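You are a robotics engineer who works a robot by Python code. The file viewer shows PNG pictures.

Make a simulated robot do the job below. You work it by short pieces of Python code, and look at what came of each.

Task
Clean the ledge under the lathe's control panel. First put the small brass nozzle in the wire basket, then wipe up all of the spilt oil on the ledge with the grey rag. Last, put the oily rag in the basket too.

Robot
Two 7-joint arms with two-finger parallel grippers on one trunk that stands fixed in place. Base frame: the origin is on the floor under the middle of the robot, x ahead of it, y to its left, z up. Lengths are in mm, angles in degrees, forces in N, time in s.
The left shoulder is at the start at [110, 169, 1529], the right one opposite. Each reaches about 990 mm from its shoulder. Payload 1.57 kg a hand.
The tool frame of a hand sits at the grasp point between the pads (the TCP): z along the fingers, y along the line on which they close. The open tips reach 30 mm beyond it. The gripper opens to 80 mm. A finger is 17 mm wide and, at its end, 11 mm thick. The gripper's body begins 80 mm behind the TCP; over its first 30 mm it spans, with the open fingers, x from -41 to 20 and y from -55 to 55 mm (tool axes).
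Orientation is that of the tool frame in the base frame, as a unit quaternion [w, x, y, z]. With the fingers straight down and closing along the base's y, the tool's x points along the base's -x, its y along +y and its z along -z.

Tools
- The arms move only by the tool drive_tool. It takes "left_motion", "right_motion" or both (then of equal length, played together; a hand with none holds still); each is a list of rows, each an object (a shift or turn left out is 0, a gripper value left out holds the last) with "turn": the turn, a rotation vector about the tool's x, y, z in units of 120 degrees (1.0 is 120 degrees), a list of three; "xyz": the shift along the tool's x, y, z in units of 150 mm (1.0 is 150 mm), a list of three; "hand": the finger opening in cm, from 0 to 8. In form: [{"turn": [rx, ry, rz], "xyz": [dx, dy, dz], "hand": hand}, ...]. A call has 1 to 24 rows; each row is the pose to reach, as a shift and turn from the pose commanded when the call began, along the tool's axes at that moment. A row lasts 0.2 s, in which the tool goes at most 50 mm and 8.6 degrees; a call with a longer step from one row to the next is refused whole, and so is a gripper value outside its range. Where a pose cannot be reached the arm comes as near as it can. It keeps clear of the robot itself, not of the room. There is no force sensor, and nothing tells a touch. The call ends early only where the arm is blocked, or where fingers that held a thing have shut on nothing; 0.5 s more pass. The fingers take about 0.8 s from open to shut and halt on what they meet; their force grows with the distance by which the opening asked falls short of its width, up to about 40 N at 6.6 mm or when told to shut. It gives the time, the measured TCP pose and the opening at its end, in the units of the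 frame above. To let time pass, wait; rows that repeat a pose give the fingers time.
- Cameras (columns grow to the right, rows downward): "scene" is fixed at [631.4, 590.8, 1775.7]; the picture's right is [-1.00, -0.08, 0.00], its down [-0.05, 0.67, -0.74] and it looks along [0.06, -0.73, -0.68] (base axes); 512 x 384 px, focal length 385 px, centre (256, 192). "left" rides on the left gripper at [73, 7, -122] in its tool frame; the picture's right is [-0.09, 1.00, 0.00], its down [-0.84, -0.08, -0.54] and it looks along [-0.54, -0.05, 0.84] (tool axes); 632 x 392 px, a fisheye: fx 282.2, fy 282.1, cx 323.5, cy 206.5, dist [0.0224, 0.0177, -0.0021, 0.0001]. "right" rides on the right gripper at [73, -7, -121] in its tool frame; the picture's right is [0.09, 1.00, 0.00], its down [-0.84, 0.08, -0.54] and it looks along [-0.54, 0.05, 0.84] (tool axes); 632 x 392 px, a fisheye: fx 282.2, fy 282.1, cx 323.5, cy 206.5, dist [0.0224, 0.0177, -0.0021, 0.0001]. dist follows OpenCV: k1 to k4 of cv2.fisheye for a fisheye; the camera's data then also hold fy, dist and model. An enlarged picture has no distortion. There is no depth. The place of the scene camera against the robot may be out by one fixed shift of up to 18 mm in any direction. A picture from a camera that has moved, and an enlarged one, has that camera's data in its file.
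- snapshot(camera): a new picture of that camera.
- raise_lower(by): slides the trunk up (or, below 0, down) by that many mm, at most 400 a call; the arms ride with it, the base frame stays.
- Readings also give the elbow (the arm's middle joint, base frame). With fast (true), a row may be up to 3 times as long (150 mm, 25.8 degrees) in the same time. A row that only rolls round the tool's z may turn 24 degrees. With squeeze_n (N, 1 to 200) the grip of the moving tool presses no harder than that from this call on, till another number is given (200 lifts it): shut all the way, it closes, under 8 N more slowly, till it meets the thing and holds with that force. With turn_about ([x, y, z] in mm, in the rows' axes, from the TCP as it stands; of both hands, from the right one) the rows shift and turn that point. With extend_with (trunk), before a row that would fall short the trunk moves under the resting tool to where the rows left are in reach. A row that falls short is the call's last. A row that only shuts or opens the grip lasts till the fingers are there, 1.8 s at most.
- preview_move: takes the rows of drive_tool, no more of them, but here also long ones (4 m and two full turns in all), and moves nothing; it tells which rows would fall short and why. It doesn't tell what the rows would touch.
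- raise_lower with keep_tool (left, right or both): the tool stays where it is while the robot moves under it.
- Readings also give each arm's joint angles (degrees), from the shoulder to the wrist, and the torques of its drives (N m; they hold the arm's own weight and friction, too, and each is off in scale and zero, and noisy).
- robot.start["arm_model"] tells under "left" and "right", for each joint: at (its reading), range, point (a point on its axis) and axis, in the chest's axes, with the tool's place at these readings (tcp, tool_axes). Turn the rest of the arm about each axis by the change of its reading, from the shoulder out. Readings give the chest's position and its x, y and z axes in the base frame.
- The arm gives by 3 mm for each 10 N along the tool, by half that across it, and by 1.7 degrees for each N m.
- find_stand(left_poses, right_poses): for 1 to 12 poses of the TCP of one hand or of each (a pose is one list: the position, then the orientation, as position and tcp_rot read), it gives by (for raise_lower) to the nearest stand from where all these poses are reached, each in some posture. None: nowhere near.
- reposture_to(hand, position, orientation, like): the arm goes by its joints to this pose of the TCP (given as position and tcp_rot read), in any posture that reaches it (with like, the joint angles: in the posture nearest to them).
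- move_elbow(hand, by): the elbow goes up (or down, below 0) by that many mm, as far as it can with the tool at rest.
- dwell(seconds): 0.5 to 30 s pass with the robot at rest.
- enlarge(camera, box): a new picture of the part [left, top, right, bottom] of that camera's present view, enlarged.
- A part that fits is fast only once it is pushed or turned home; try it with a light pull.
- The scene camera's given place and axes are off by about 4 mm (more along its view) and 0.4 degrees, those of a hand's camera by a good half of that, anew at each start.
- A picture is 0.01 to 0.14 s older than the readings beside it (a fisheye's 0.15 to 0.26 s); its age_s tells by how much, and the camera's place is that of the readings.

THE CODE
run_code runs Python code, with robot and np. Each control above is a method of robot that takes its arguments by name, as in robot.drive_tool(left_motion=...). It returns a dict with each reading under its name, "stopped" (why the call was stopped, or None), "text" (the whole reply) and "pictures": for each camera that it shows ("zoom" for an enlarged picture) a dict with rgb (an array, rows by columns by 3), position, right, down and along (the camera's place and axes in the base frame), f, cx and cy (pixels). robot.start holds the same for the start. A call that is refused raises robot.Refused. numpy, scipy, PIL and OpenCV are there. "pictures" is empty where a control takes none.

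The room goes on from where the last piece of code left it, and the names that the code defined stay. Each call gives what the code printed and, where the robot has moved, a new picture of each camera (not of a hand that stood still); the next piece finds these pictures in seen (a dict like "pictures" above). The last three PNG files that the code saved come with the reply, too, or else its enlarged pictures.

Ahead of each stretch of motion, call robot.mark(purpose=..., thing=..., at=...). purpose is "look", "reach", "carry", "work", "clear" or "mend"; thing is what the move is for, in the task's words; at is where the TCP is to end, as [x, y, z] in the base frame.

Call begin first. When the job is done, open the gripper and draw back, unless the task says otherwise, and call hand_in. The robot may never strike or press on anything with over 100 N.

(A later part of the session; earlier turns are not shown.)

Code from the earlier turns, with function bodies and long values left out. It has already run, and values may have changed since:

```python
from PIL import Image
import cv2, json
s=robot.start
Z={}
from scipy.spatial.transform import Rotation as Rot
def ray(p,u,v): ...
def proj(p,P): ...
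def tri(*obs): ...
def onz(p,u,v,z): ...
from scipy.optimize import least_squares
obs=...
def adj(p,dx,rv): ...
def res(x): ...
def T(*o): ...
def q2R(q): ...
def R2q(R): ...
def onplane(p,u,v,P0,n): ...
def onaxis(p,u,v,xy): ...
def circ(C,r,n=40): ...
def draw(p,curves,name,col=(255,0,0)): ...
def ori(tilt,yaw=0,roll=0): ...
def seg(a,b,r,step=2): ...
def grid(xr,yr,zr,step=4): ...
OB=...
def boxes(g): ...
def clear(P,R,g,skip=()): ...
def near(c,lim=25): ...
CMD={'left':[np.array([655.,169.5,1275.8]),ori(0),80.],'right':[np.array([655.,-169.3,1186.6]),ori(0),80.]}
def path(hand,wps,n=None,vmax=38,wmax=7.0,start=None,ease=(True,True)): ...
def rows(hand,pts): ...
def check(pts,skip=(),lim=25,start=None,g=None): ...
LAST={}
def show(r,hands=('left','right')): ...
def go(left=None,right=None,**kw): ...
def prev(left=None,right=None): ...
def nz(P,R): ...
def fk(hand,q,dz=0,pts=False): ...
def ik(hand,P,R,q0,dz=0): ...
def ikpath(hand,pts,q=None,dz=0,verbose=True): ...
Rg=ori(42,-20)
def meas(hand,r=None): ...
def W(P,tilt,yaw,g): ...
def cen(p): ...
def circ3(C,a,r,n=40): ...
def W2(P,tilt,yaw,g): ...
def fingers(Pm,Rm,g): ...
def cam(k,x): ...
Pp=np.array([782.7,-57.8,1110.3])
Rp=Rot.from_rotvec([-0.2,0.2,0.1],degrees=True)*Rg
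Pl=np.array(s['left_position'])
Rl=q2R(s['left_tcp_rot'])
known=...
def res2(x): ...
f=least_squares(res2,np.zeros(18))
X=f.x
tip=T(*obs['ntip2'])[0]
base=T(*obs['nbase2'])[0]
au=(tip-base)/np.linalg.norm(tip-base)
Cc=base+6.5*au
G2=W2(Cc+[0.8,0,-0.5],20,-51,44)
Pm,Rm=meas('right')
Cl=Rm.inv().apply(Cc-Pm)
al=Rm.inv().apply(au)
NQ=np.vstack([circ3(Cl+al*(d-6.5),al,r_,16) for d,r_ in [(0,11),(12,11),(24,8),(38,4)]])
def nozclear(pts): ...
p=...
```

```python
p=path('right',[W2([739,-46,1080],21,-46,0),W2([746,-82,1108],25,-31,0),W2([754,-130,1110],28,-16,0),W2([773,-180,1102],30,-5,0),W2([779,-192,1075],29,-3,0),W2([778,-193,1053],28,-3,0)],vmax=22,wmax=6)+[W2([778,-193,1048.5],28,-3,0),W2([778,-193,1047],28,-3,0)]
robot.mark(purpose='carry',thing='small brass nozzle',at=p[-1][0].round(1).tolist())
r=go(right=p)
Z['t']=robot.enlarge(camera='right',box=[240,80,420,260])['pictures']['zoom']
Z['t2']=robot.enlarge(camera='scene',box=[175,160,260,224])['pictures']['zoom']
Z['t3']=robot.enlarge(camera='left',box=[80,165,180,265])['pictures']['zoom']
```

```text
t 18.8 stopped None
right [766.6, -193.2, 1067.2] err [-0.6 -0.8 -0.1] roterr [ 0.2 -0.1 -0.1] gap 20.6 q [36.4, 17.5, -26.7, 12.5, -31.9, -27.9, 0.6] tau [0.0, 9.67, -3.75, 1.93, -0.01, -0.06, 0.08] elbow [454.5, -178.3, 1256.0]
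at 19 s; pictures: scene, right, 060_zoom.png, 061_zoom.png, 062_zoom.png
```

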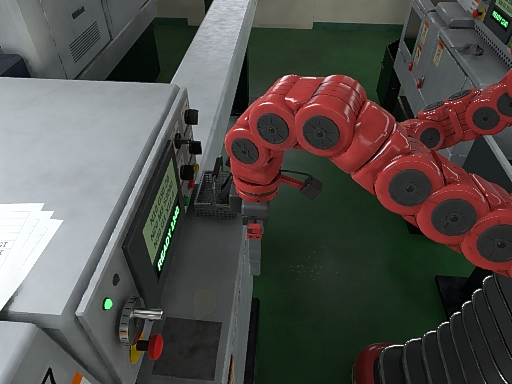

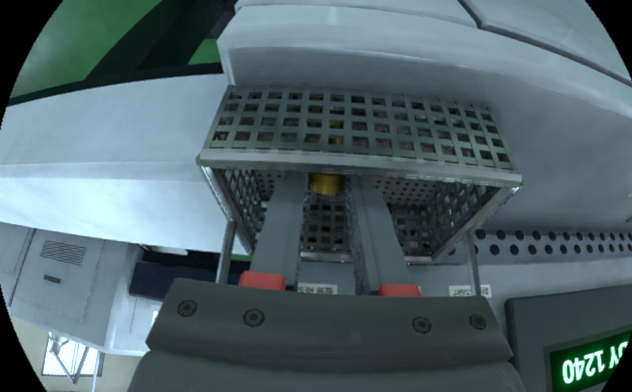

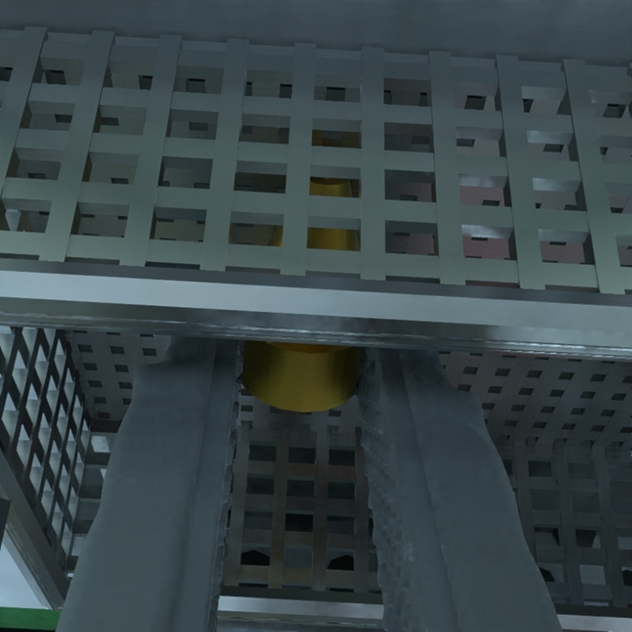

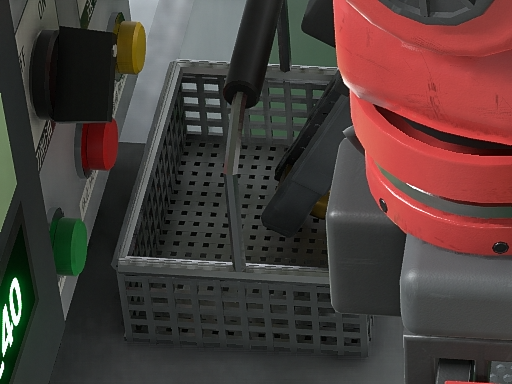

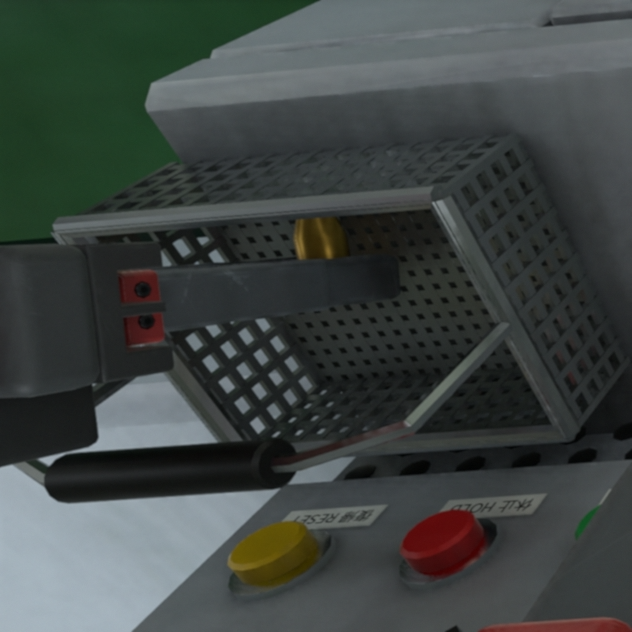

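```python
def line_y(o1,o2):
    # a line along y seen from two cameras: intersect in the x-z plane
    A=[];b=[]
    for k,u,v in (o1,o2):
        o,d=ray(cam(k,X),u,v);n=np.array([d[2],-d[0]]);A.append(n);b.append(n@o[[0,2]])
    return np.linalg.solve(A,b).round()
Z['rz']=seen['right']
print('beam lower front',line_y(('r0',100,176),('rz',150,79)),'upper front',line_y(('r0',100,222),('rz',150,236)),line_y(('s0',240,30),('rz',150,236)))
P0,R0,_=CMD['right']
park=(np.array([690,-370,1165.]),ori(28,18),60)
pr=[(P0,R0,36)]+path('right',[(P0+R0.apply([0,0,-70]),R0,36),([705,-235,1160],ori(28,2),45),park],start=(P0,R0,36),vmax=36)
print(len(pr),check(pr));q,e=ikpath('right',pr);print(np.round(fk('right',q,pts=True)[2]))
prev(right=pr)
```

```text
beam lower front [867. 812.] upper front [ 766. 1098.] [ 861. 1062.]
11 {'rim': (13.1, 'finger', 0), 'bwall': (16.9, 'finger', 0), 'handle': (13.0, 'body', 0), 'ledge': (8.9, 'finger', 0)}
[ 767. -192. 1067.] [ 40.7  17.6 -29.5  13.1 -34.2 -29.5  -1.8] 0.0
[ 762. -192. 1079.] [ 42.3  17.3 -31.3  13.6 -37.  -30.1  -2.8] 0.0
[ 751. -191. 1102.] [ 45.   16.7 -34.8  14.4 -42.4 -31.3  -4.9] 0.0
[ 734. -191. 1130.] [ 42.4  16.  -36.   17.7 -47.9 -34.  -12.2] 0.0
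[ 717. -208. 1150.] [ 41.4  16.  -36.   20.5 -50.  -36.5 -21.9] 0.0
[ 705. -236. 1160.] [ 44.   16.1 -36.   21.8 -48.9 -38.2 -30.2] 0.0
[ 698. -267. 1162.] [ 48.9  16.1 -36.   21.9 -45.3 -39.  -36.3] 0.1
[ 694. -299. 1164.] [ 55.   16.2 -36.   21.  -39.9 -39.  -40.1] 4.6
[ 691. -331. 1165.] [ 62.1  16.9 -36.   19.3 -32.4 -39.  -41.9] 3.7
[ 690. -357. 1165.] [ 66.9  17.8 -35.4  18.1 -25.6 -39.  -43.2] 0.0
[ 690. -370. 1165.] [ 68.1  18.5 -34.2  17.5 -20.7 -39.  -43.4] 0.0
[[ 110. -169. 1529.]
 [ 144. -253. 1383.]
 [ 206. -321. 1324.]
 [ 432. -308. 1279.]
 [ 462. -335. 1319.]
 [ 594. -401. 1355.]
 [ 621. -392. 1302.]]
every row is in reach
at 19 s; pictures: scene
```

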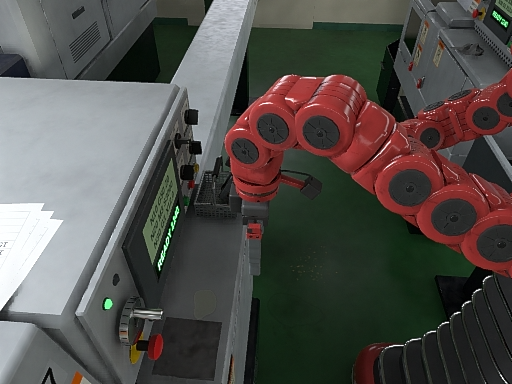

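```python
robot.mark(purpose='clear',thing='small brass nozzle',at=park[0].tolist())
r=go(right=pr)
Z['t2']=robot.enlarge(camera='scene',box=[175,160,260,224])['pictures']['zoom']
Z['t3']=robot.enlarge(camera='left',box=[80,165,180,265])['pictures']['zoom']
Z['s6']=robot.enlarge(camera='scene',box=[120,264,280,384])['pictures']['zoom']
```

```text
t 22.6 stopped None
right [690.8, -368.8, 1163.3] err [ 0.8  1.2 -1.7] roterr [ 0.1 -0.1  0.1] gap 59.5 q [60.3, 18.9, -28.3, 17.0, -13.4, -37.3, -40.6] tau [0.79, 11.18, -3.81, 3.85, 0.78, 0.16, 0.13] elbow [418.5, -322.5, 1302.0]
at 23 s; pictures: scene, right, 067_zoom.png, 068_zoom.png, 069_zoom.png
```

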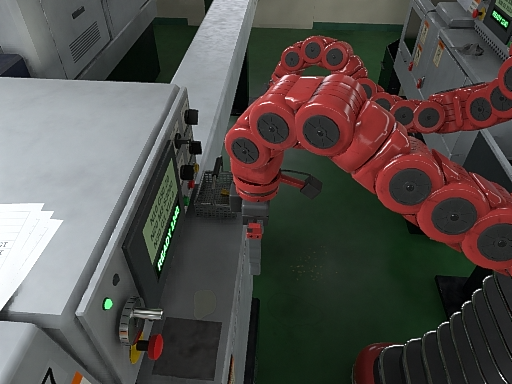

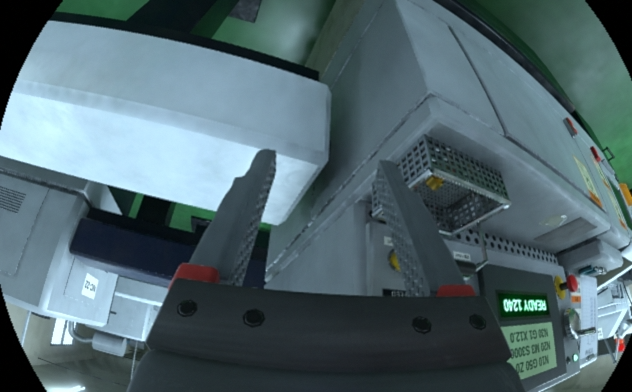

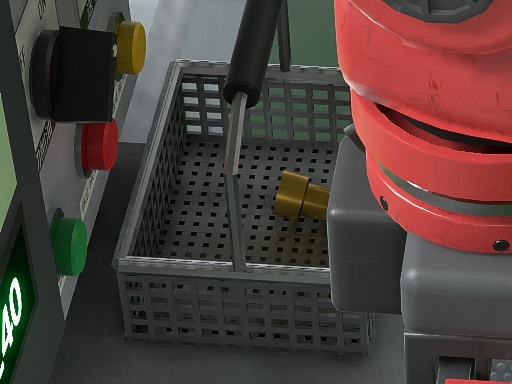

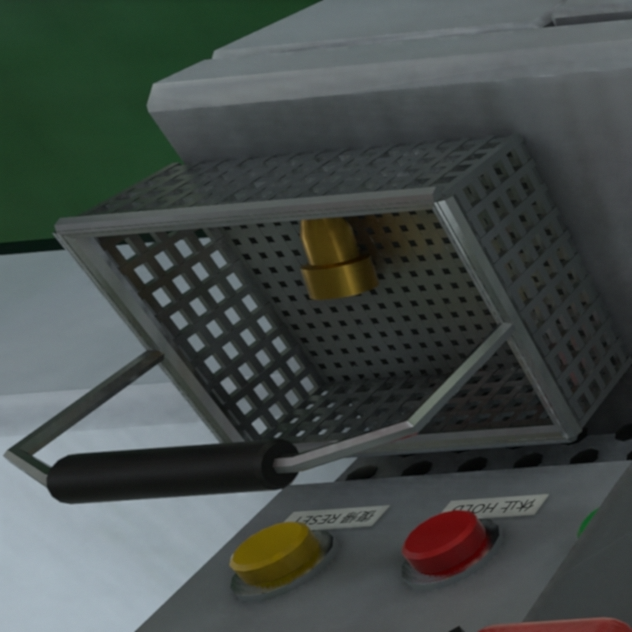

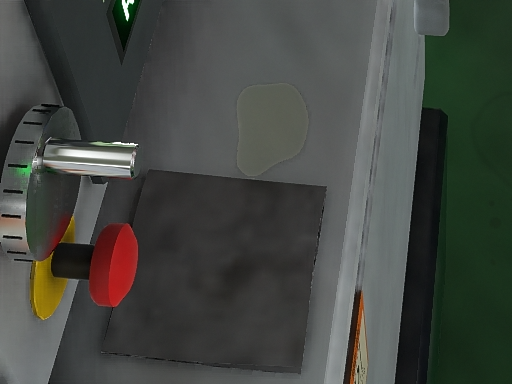

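```python
TIP=np.array([8.5,0,30.])
def W3(P,tilt,yaw,g,roll=0,off=None):
    R=ori(tilt,yaw,roll);return (np.array(P,float)-R.apply(TIP if off is None else off),R,g)
TL=20
pl=path('left',[W3([735,228,1150],13,0,64),W3([772,251,1058],TL,0,60)],vmax=40)
G3=W3([780,251,1027.5],TL,0,60)
print(len(pl),check(pl+[G3]),G3[0])
fut=[G3,W3([770,150,1028],TL,0,0),W3([770,80,1028],TL,0,0),W3([735,-60,1180],25,-15,0,-30),W3([745,-175,1180],30,-15,0,-70),W3([780,-175,1060],35,-15,0,-70)]
q,e=ikpath('left',pl+fut)
prev(left=pl+fut)
```

```text
8 {'ledge': (0.2, 'finger', 8), 'estop': (21.1, 'body', 8), 'crank': (2.3, 'wrist', 6)} [ 777.72678298  251.         1058.59794984]
[ 665.  177. 1268.] [ 45.6  36.3 -28.1   4.7  17.2 -39.   17.5] 0.0
[ 685.  191. 1250.] [ 45.   35.  -27.5   4.8  12.4 -37.6  14.8] 0.0
[ 708.  207. 1225.] [ 44.   33.2 -26.6   4.8   6.7 -35.7  11.7] 0.0
[ 728.  222. 1197.] [ 43.   31.4 -25.6   4.9   1.7 -33.7   9. ] 0.0
[ 744.  233. 1165.] [ 41.7  29.6 -24.4   5.1  -2.8 -31.7   6.4] 0.0
[ 758.  243. 1132.] [ 39.8  27.7 -22.7   5.4  -6.4 -29.8   3.8] 0.0
[ 766.  249. 1104.] [ 37.8  26.2 -20.9   5.8  -8.4 -28.4   1.5] 0.0
[ 770.  251. 1089.] [ 36.5  25.4 -19.8   6.   -9.  -27.7   0.3] 0.0
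[ 778.  251. 1059.] [ 27.2  24.1 -12.8   7.3  -6.3 -27.6  -4.4] 0.0
[ 768.  150. 1059.] [ 27.2  23.9 -20.7   6.2 -15.9 -26.9  10.5] 0.0
[ 768.   80. 1059.] [ 16.8  23.9 -18.3   6.7 -16.6 -27.5  15.8] 0.0
[ 730.  -54. 1210.] [ 21.5  28.5 -30.6   8.7 -14.  -32.9  48.7] 0.0
[ 735. -164. 1207.] [ -4.8  27.7 -19.1   9.9 -17.4 -32.   90.5] 0.0
[ 768. -163. 1086.] [-21.7  23.9  -4.8   8.4 -11.9 -23.5  85.1] 9.4
every row is in reach
at 23 s; pictures: scene
```

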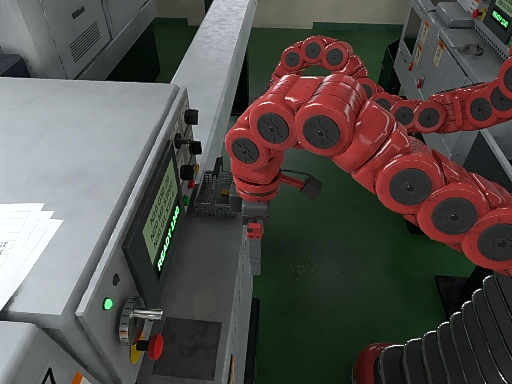

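```python
Z['rw']=robot.enlarge(camera='right',box=[535,265,615,345])['pictures']['zoom']
Z['sw']=robot.enlarge(camera='scene',box=[100,290,200,365])['pictures']['zoom']
Z['sx']=robot.enlarge(camera='scene',box=[190,90,350,240])['pictures']['zoom']
Pl,Rl=meas('left')
draw(cam('sx',X),[Pl+Rl.apply(circ([0,0,z],45)) for z in (-125,-160,-200)],'w.png')
Image.fromarray(Z['rw']['rgb']).save('a.png');Image.fromarray(Z['sw']['rgb']).save('b.png')
```

```text
at 23 s; pictures: w.png, a.png, b.png
```

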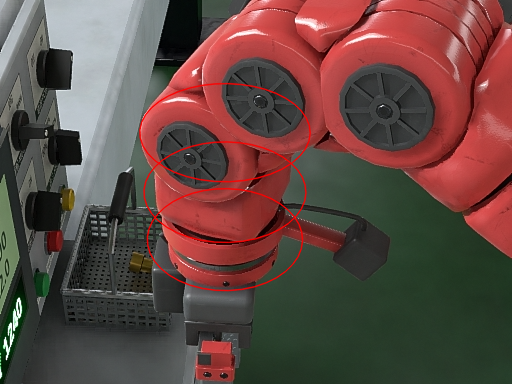

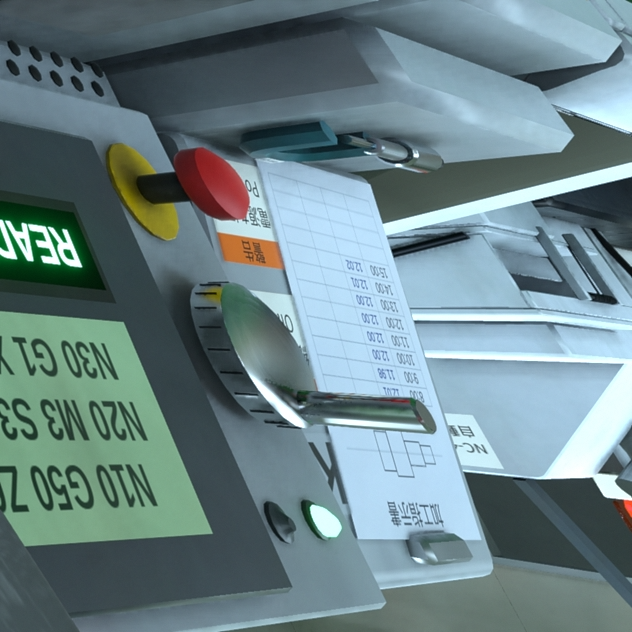

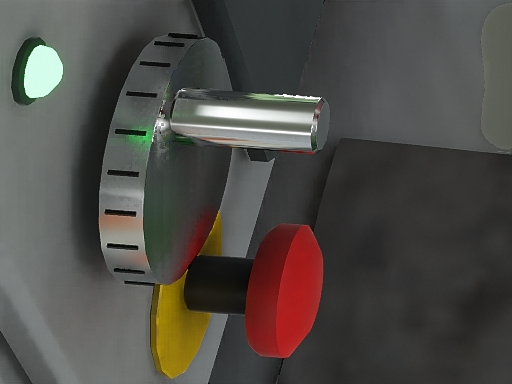

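```python
ct=T(('rw',428,417),('sw',322,125));print(ct, T(('rw',222,184),('sw',303,292)))
OB['crank']=seg(ct[0]+[5,0,0],ct[0]+[45,0,0],9)
def clear(P,R,g,skip=()):
    out={}
    for n,O in OB.items():
        if n in skip: continue
        L=R.inv().apply(O[:,:3]-P);best=(1e9,'')
        for bn,lo,hi in boxes(g):
            q=np.maximum(np.array(lo)-L,L-np.array(hi))
            if bn=='wrist':q=np.c_[np.hypot(L[:,0],L[:,1])-50,q[:,2]]
            d=np.linalg.norm(np.maximum(q,0),axis=1)+np.minimum(q.max(1),0)-O[:,3]
            best=min(best,(round(float(d.min()),1),bn))
        out[n]=best
    return out
pl=path('left',[W3([728,220,1150],14,0,64),W3([770,250,1056],TL,0,60)],vmax=40)
print(len(pl),check(pl+[G3],lim=40))
```

```text
(array([ 787. ,  308.1, 1251.4]), [0.4, 0.4]) (array([ 815. ,  304.4, 1135.2]), [1.5, 1.5])
8 {'ledge': (0.2, 'finger', 8), 'estop': (21.1, 'body', 8), 'crank': (27.1, 'body', 6)}
at 23 s; pictures: none, as the robot has not moved
```

```python
robot.mark(purpose='reach',thing='grey rag',at=G3[0].round(1).tolist())
r=go(left=pl)
Z['lr']=robot.enlarge(camera='left',box=[120,0,480,260])['pictures']['zoom']
Pl,Rl=meas('left')
RAG=np.array([T(*obs[k])[0] for k in ('ragA','ragB','ragD','ragC','ragA')])
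draw(cam('lr',X),[RAG,circ([780,251,1030],5)]+fingers(Pl,Rl,60),'w.png')
```

```text
t 25.5 stopped None
left [766.3, 249.9, 1088.3] err [-1.4 -0.1  1.2] roterr [ 0.   0.1 -0.2] gap 61.2 q [47.2, 30.2, -26.4, -0.6, -1.7, -22.7, 5.9] tau [-0.17, 9.02, 0.15, 4.66, 0.01, 0.32, -0.02] elbow [485.6, 266.0, 1363.1]
at 26 s; pictures: scene, left, w.png
```

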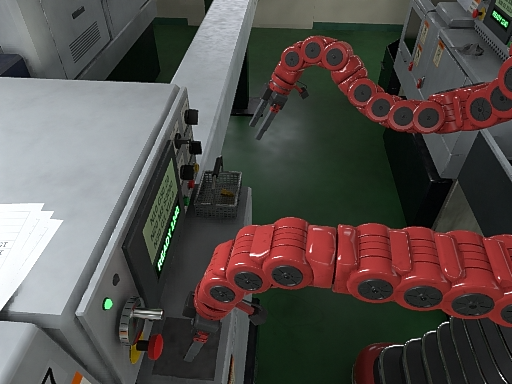

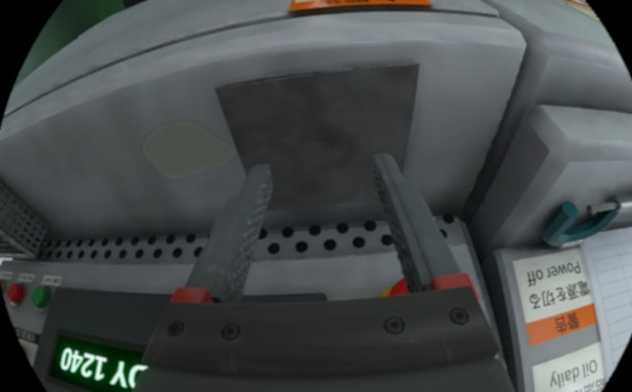

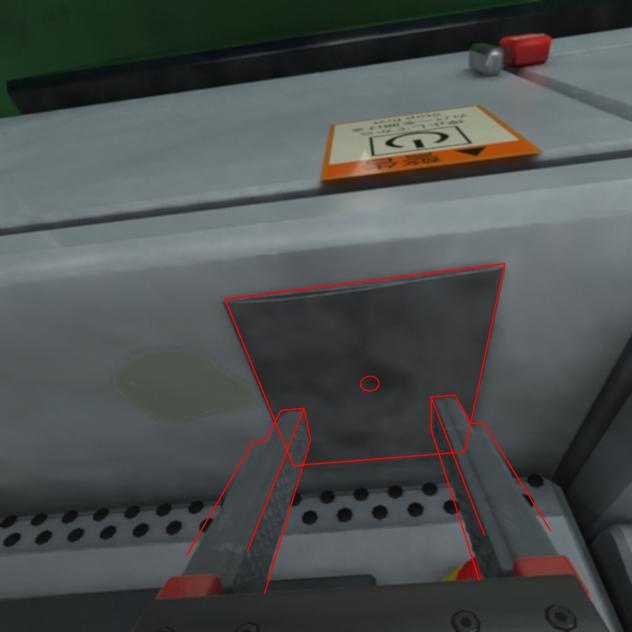

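```python
G3=W3([781,251,1027],TL,0,60)
p=path('left',[G3],vmax=14)
r=go(left=p)
Pl,Rl=meas('left');print('tip',Pl+Rl.apply(TIP))
Z['t']=robot.enlarge(camera='left',box=[190,50,460,250])['pictures']['zoom']
Z['t2']=robot.enlarge(camera='scene',box=[140,300,252,384])['pictures']['zoom']
```

```text
t 27.2 stopped None
left [777.1, 251.4, 1063.1] err [-1.6  0.4  5. ] roterr [ 0.1 -0.4 -0.1] gap 60.1 q [39.7, 29.1, -21.3, -0.8, -3.1, -21.5, 3.2] tau [-0.22, -0.23, -0.01, -10.88, 0.09, -2.76, 0.05] elbow [496.8, 259.3, 1346.0]
tip [ 779.58728775  251.46818516 1032.01851435]
at 27 s; pictures: scene, left, 080_zoom.png, 081_zoom.png
```

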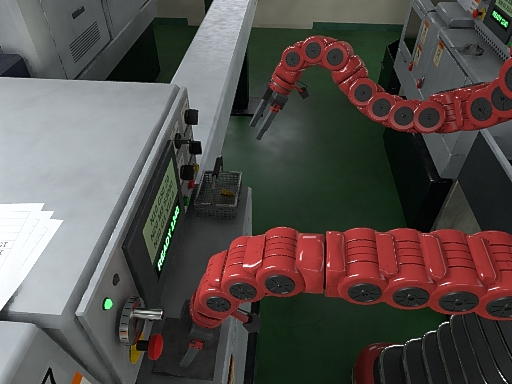

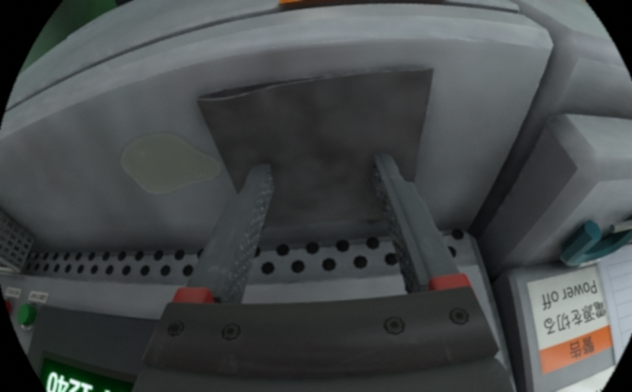

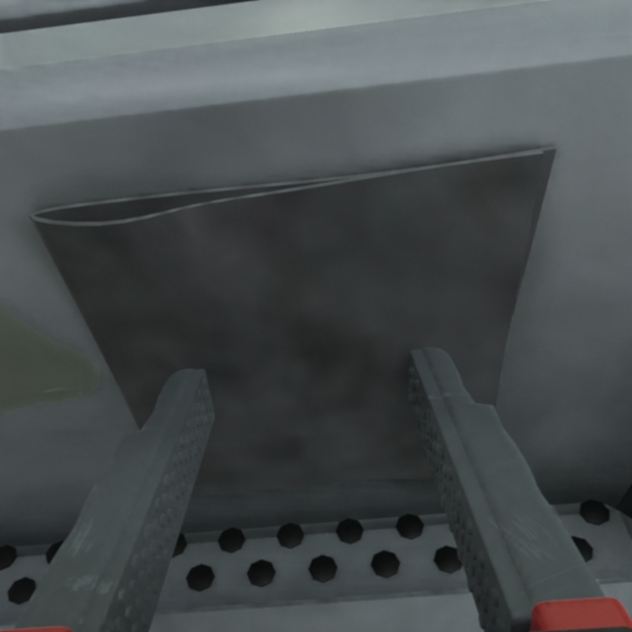

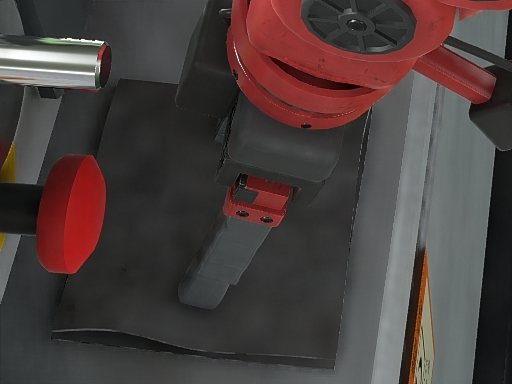

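```python
P0,R0,_=CMD['left']
p=[(P0,R0,48),(P0,R0,36),(P0+[0,0,0.5],R0,24),(P0+[0,0,1],R0,13),(P0+[0,0,1],R0,0)]
r=go(left=p)
Pl,Rl=meas('left');print('tip',Pl+Rl.apply(TIP))
Z['t']=robot.enlarge(camera='left',box=[190,50,460,250])['pictures']['zoom']
Z['t2']=robot.enlarge(camera='scene',box=[140,300,252,384])['pictures']['zoom']
Z['t3']=robot.enlarge(camera='right',box=[535,195,605,265])['pictures']['zoom']
```

```text
t 29.8 stopped None
left [778.5, 250.3, 1064.0] err [-0.2 -0.7  4.9] roterr [ 0.1 -0.  -0.1] gap 2.2 q [39.2, 29.1, -21.0, -0.7, -3.1, -21.7, 3.2] tau [0.33, 4.55, 0.43, -3.94, -0.01, -2.13, -0.01] elbow [498.1, 258.5, 1345.3]
tip [ 780.79274025  250.36832863 1032.90355851]
at 30 s; pictures: scene, left, 084_zoom.png, 085_zoom.png, 086_zoom.png
```

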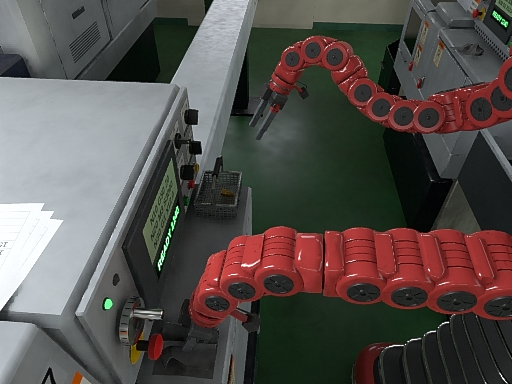

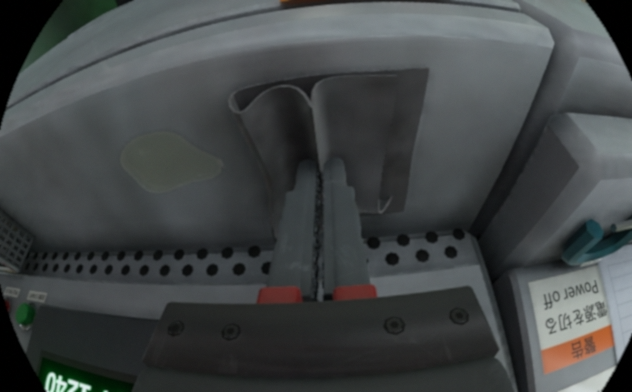

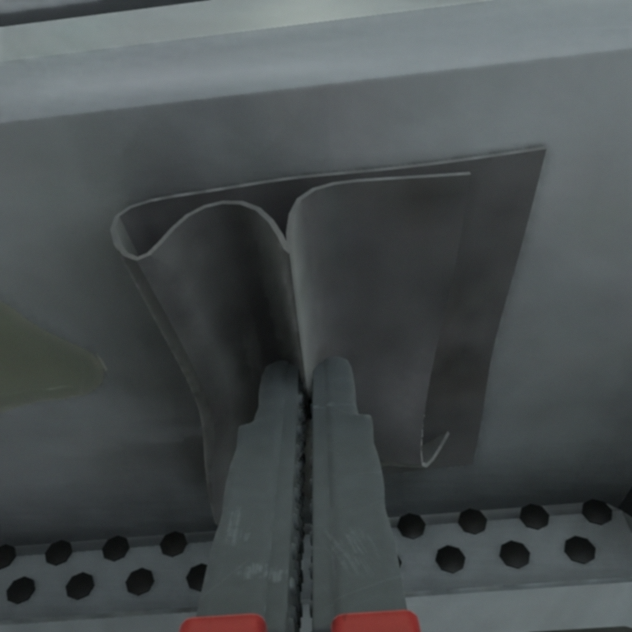

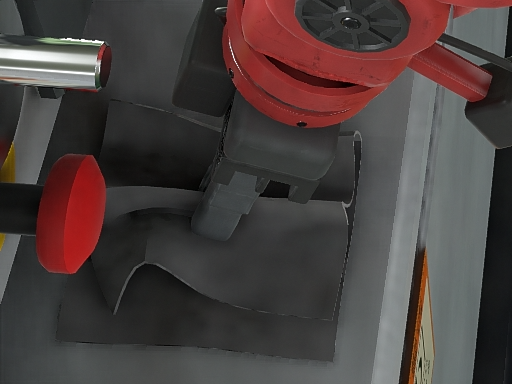

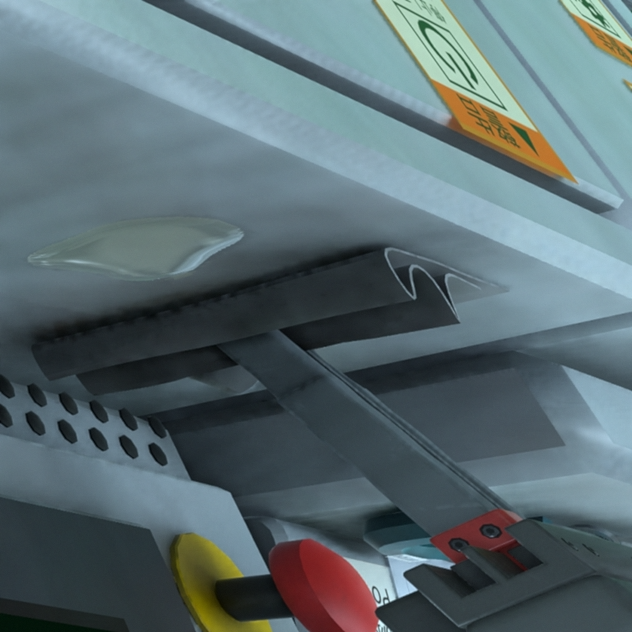

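```python
ZW=1029.0
p=path('left',[W3([772,200,ZW],TL,0,0),W3([771,165,ZW],TL,0,0)],vmax=12)
robot.mark(purpose='work',thing='spilt oil',at=p[-1][0].round(1).tolist())
print(len(p),check(p))
r=go(left=p)
Pl,Rl=meas('left');print('tip',Pl+Rl.apply(TIP))
def views():
    Z['t']=robot.enlarge(camera='left',box=[140,40,500,260])['pictures']['zoom']
    Z['t2']=robot.enlarge(camera='scene',box=[110,250,288,384])['pictures']['zoom']
    Z['t3']=robot.enlarge(camera='right',box=[505,180,605,280])['pictures']['zoom']
views()
```

```text
9 {'ledge': (0.5, 'finger', 1), 'estop': (21.3, 'body', 0)}
t 32.1 stopped None
left [767.3, 163.5, 1063.3] err [-1.4 -1.5  3.2] roterr [ 0.  -0.  -0.1] gap 2.2 q [39.0, 30.2, -26.8, -2.1, -5.2, -20.8, 16.4] tau [-0.83, 7.32, -0.61, 2.43, 0.02, -0.15, 0.07] elbow [494.0, 208.4, 1352.8]
tip [ 769.59269107  163.50630184 1032.20348045]
at 32 s; pictures: scene, left, 089_zoom.png, 090_zoom.png, 091_zoom.png
```

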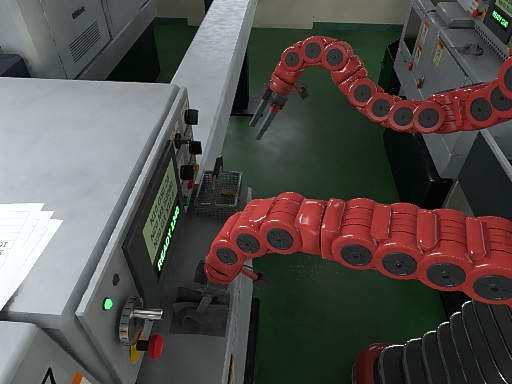

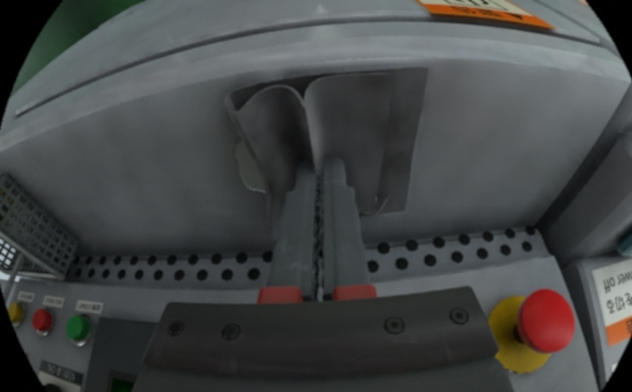

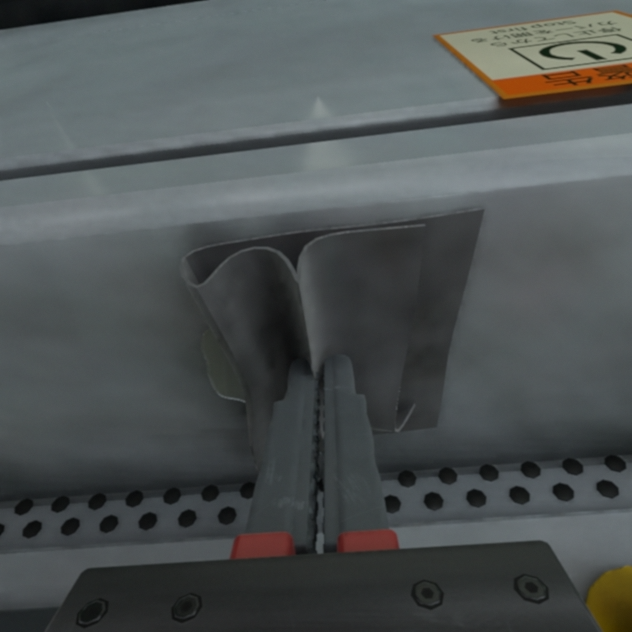

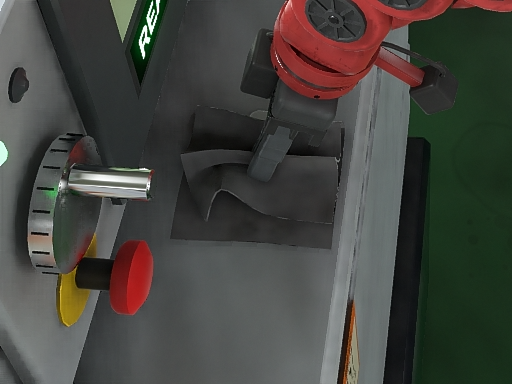

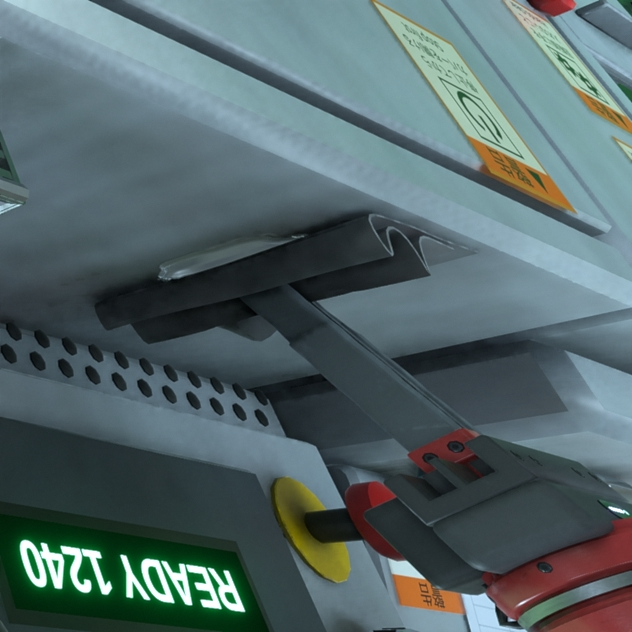

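```python
p=path('left',[W3([772,100,ZW],TL,0,0),W3([772,42,ZW],TL,0,0)],vmax=7)
robot.mark(purpose='work',thing='spilt oil',at=p[-1][0].round(1).tolist())
print(len(p),check(p))
r=go(left=p)
Pl,Rl=meas('left');print('tip',Pl+Rl.apply(TIP))
Z['t']=robot.enlarge(camera='left',box=[380,60,580,240])['pictures']['zoom']
Z['t2']=robot.enlarge(camera='scene',box=[140,240,280,345])['pictures']['zoom']
Z['t3']=robot.enlarge(camera='right',box=[495,175,595,275])['pictures']['zoom']
```

```text
20 {'ledge': (1.6, 'finger', 0)}
t 36.5 stopped None
left [768.6, 41.6, 1064.3] err [-1.1 -0.4  4.2] roterr [ 0.1 -0.   0. ] gap 2.3 q [19.5, 29.1, -21.9, -0.6, -11.0, -22.4, 26.6] tau [-0.81, 6.15, -2.05, 0.29, 0.09, -0.47, 0.06] elbow [503.0, 117.1, 1348.0]
tip [ 770.89267408   41.66202686 1033.20354042]
at 36 s; pictures: scene, left, 094_zoom.png, 095_zoom.png, 096_zoom.png
```

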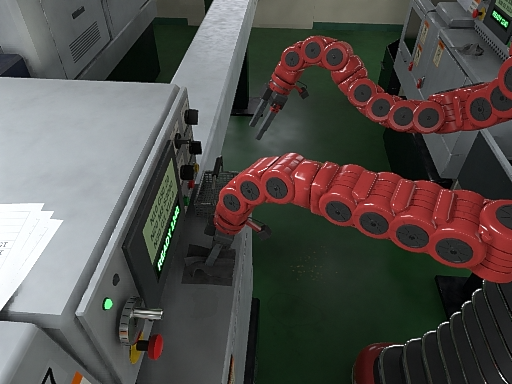

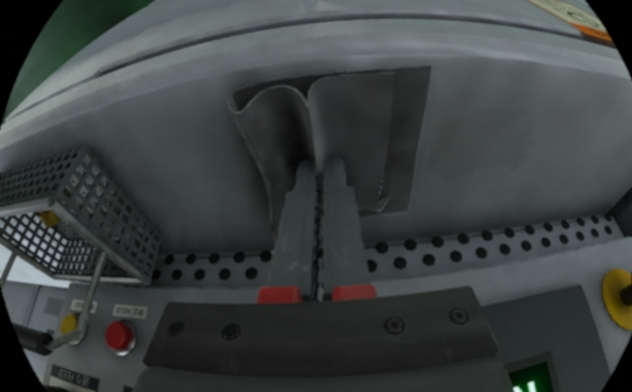

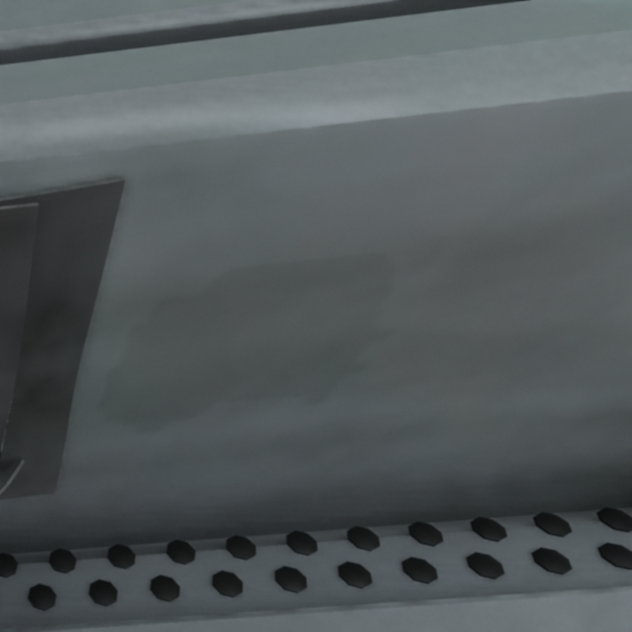

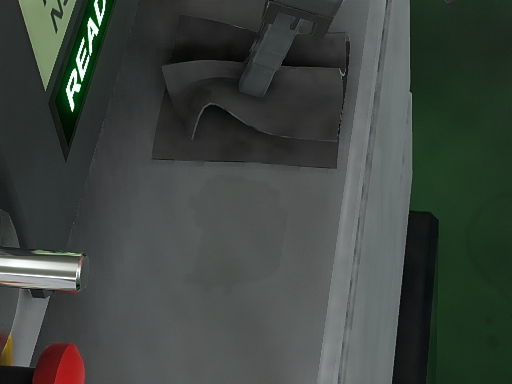

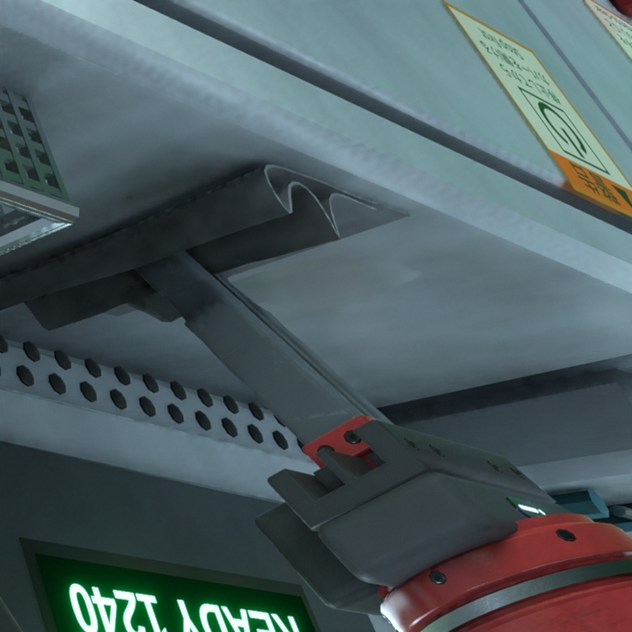

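```python
def top(p,z=1028.5,xr=(695,885),yr=(-110,390),sc=2):
    ys,xs=np.meshgrid(np.arange(yr[0],yr[1],1/sc),np.arange(xr[0],xr[1],1/sc))
    uv=proj(p,np.c_[xs.ravel(),ys.ravel(),np.full(xs.size,z)]).astype(np.float32)
    return cv2.remap(p['rgb'],uv[:,0].reshape(xs.shape),uv[:,1].reshape(xs.shape),cv2.INTER_LINEAR)
def avg(camera,box,n=4):
    ps=[robot.enlarge(camera=camera,box=box)['pictures']['zoom'] for _ in range(n)]
    p=dict(ps[0]);p['rgb']=np.mean([q['rgb'] for q in ps],0).astype(np.float32);return p
def enh(im,xr=(695,885),yr=(-110,390),sc=2,ref=(770,215),k=7):
    g=cv2.GaussianBlur(im.astype(np.float32),(0,0),1.2)
    i=int((ref[0]-xr[0])*sc);j=int((ref[1]-yr[0])*sc);m=g[i-10:i+10,j-10:j+10].mean((0,1))
    o=np.ascontiguousarray(np.clip((g-m)*k+140,0,255).astype(np.uint8))
    for y in range(-100,400,50):
        cv2.putText(o,str(y),(int((y-yr[0])*sc),12),0,0.4,(255,0,0));cv2.line(o,(int((y-yr[0])*sc),0),(int((y-yr[0])*sc),20),(255,0,0))
    for x in range(720,880,20):
        cv2.putText(o,str(x),(12,int((x-xr[0])*sc)+4),0,0.4,(255,0,0));cv2.line(o,(0,int((x-xr[0])*sc)),(10,int((x-xr[0])*sc)),(255,0,0))
    return o
Z['lA']=avg('left',[380,60,600,260]);Z['sA']=avg('scene',[130,240,290,360])
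Image.fromarray(np.vstack([enh(top(cam(k,X)),ref=rf) for k,rf in (('s2',(770,90)),('sA',(770,215)),('lA',(770,215)))])).save('top.png')
```

```text
at 36 s; pictures: top.png
```

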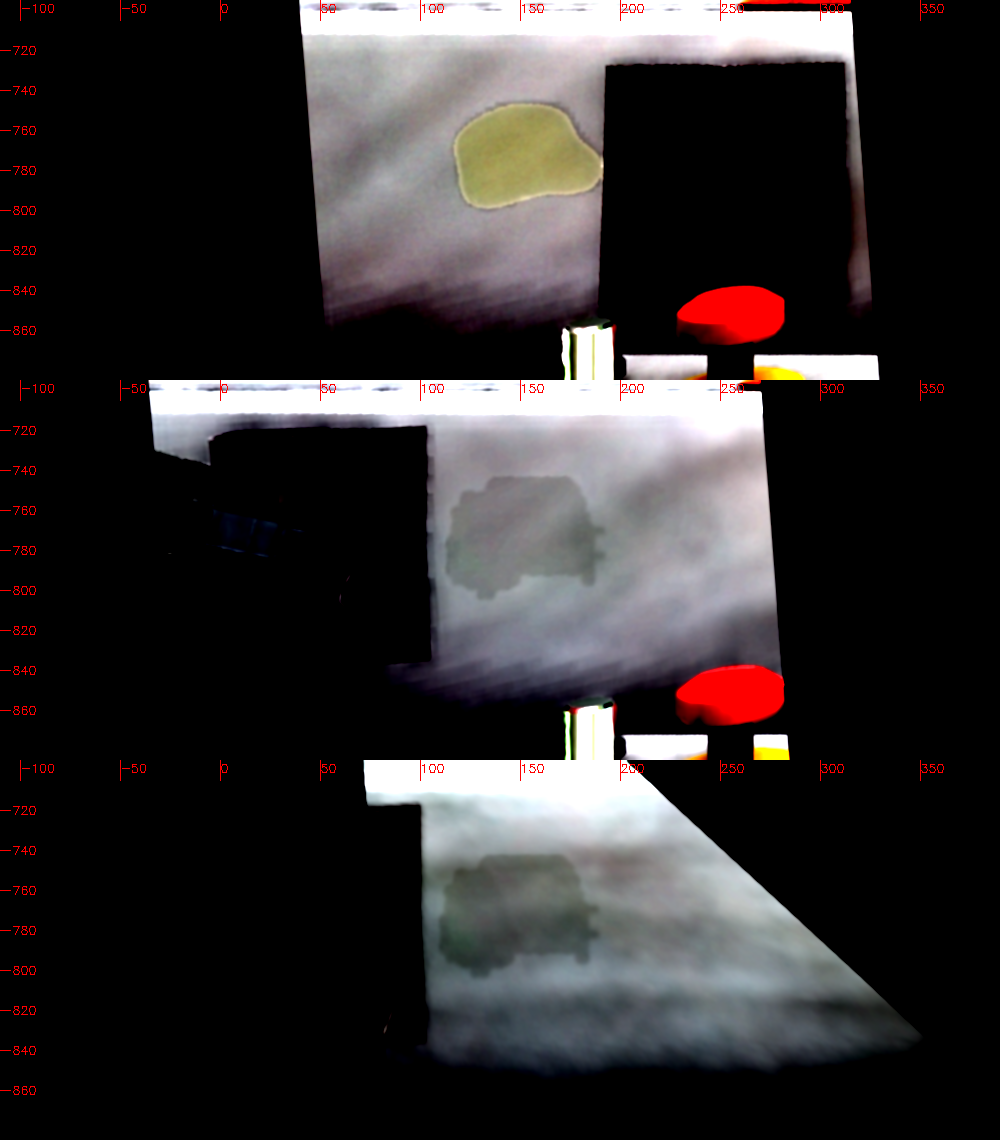

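```python
ZW=1028.3
p=path('left',[W3([786,100,ZW],TL,0,0),W3([787,165,ZW],TL,0,0),W3([774,188,ZW],TL,0,0),W3([760,165,ZW],TL,0,0),W3([760,100,ZW],TL,0,0),W3([768,40,ZW],TL,0,0)],n=24)
robot.mark(purpose='work',thing='spilt oil',at=p[-1][0].round(1).tolist())
print(len(p),check(p))
r=go(left=p)
Pl,Rl=meas('left');print('tip',Pl+Rl.apply(TIP))
Z['lB']=avg('left',[380,60,600,260]);Z['sB']=avg('scene',[130,240,290,360])
Image.fromarray(np.vstack([enh(top(cam(k,X)),ref=rf) for k,rf in (('sA',(770,215)),('sB',(770,215)),('lB',(770,215)))])).save('top.png')
Image.fromarray(robot.enlarge(camera='right',box=[495,175,595,275])['pictures']['zoom']['rgb']).save('a.png')
```

```text
24 {'ledge': (0.3, 'finger', 4)}
t 41.8 stopped None
left [762.8, 41.0, 1063.2] err [-2.9  1.   3.8] roterr [0.1 0.1 0. ] gap 2.2 q [21.0, 29.8, -23.2, -1.6, -9.9, -21.7, 28.0] tau [-1.79, 1.77, -2.51, -5.42, 0.44, -1.18, 0.09] elbow [502.0, 117.7, 1352.2]
tip [ 765.03142963   41.06203139 1032.09908564]
at 42 s; pictures: scene, left, top.png, a.png
```

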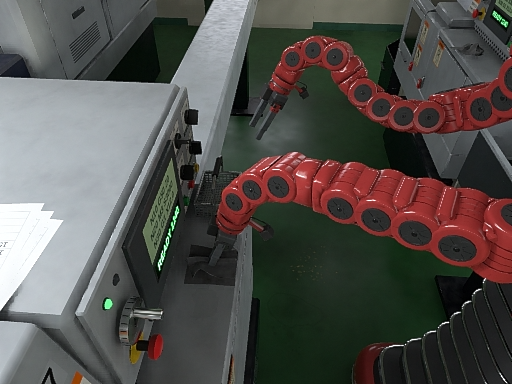

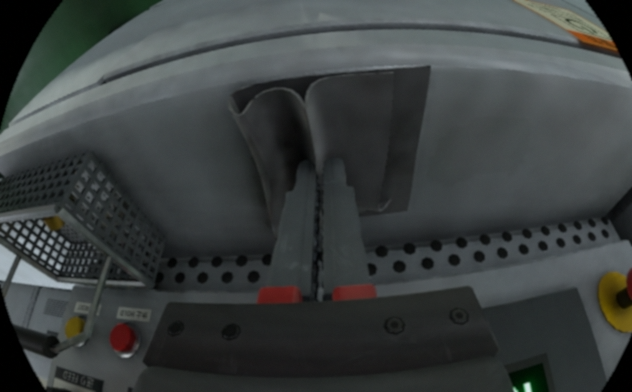

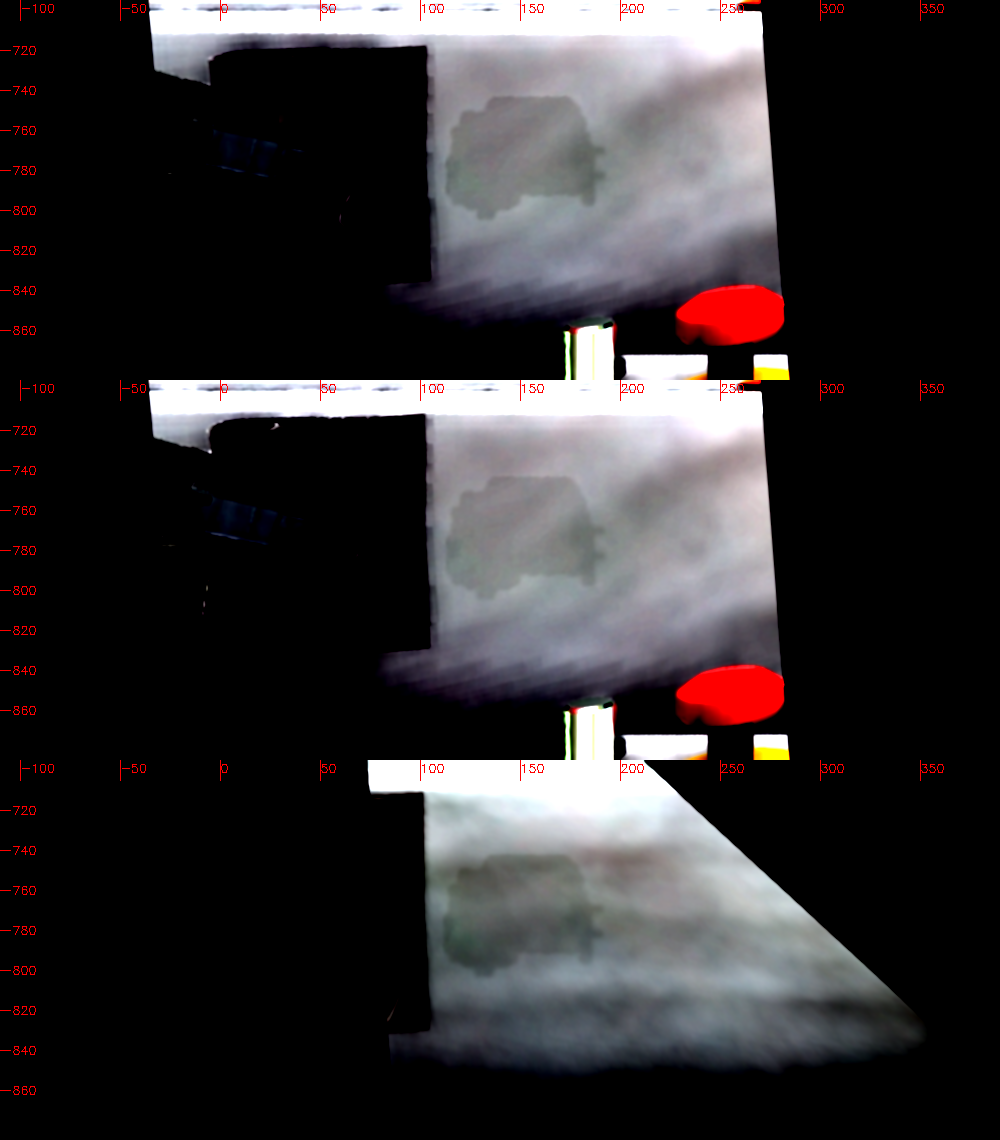

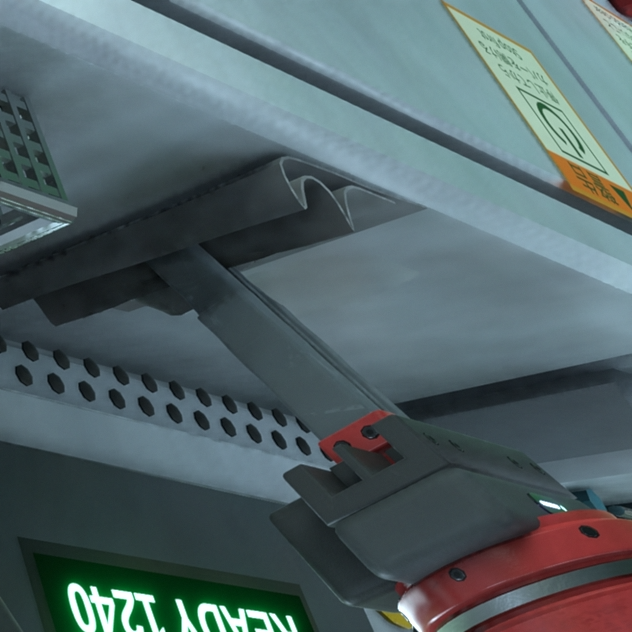

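```python
def contrast(k):
    im=top(cam(k,X)).astype(float)
    def m(x0,x1,y0,y1):return im[int((x0-695)*2):int((x1-695)*2),int((y0+110)*2):int((y1+110)*2)].mean((0,1))
    a=m(745,749,138,170)-m(737,741,138,170);b=m(786,790,152,178)-m(795,799,152,178)
    return ((a+b)/2).round(2),m(755,785,125,175).round(2),m(755,785,200,250).round(2)
print(contrast('sA'),contrast('sB'),sep='\n')
r=robot.dwell(seconds=3);LAST.update(r)
Z['sC']=avg('scene',[130,240,290,360]);print(r['time'],contrast('sC'))
Image.fromarray(np.vstack([enh(top(cam(k,X))) for k in ('sA','sB','sC')])).save('top.png')
```

```text
(array([-3.96, -4.1 , -4.8 ]), array([80.58, 83.67, 81.86]), array([84.  , 87.13, 85.54]))
(array([-2.75, -2.92, -3.35]), array([81.81, 84.99, 83.23]), array([83.92, 87.12, 85.49]))
44.8 (array([-1.94, -1.89, -2.32]), array([82.62, 85.79, 84.16]), array([83.92, 87.07, 85.48]))
at 45 s; pictures: scene, top.png
```

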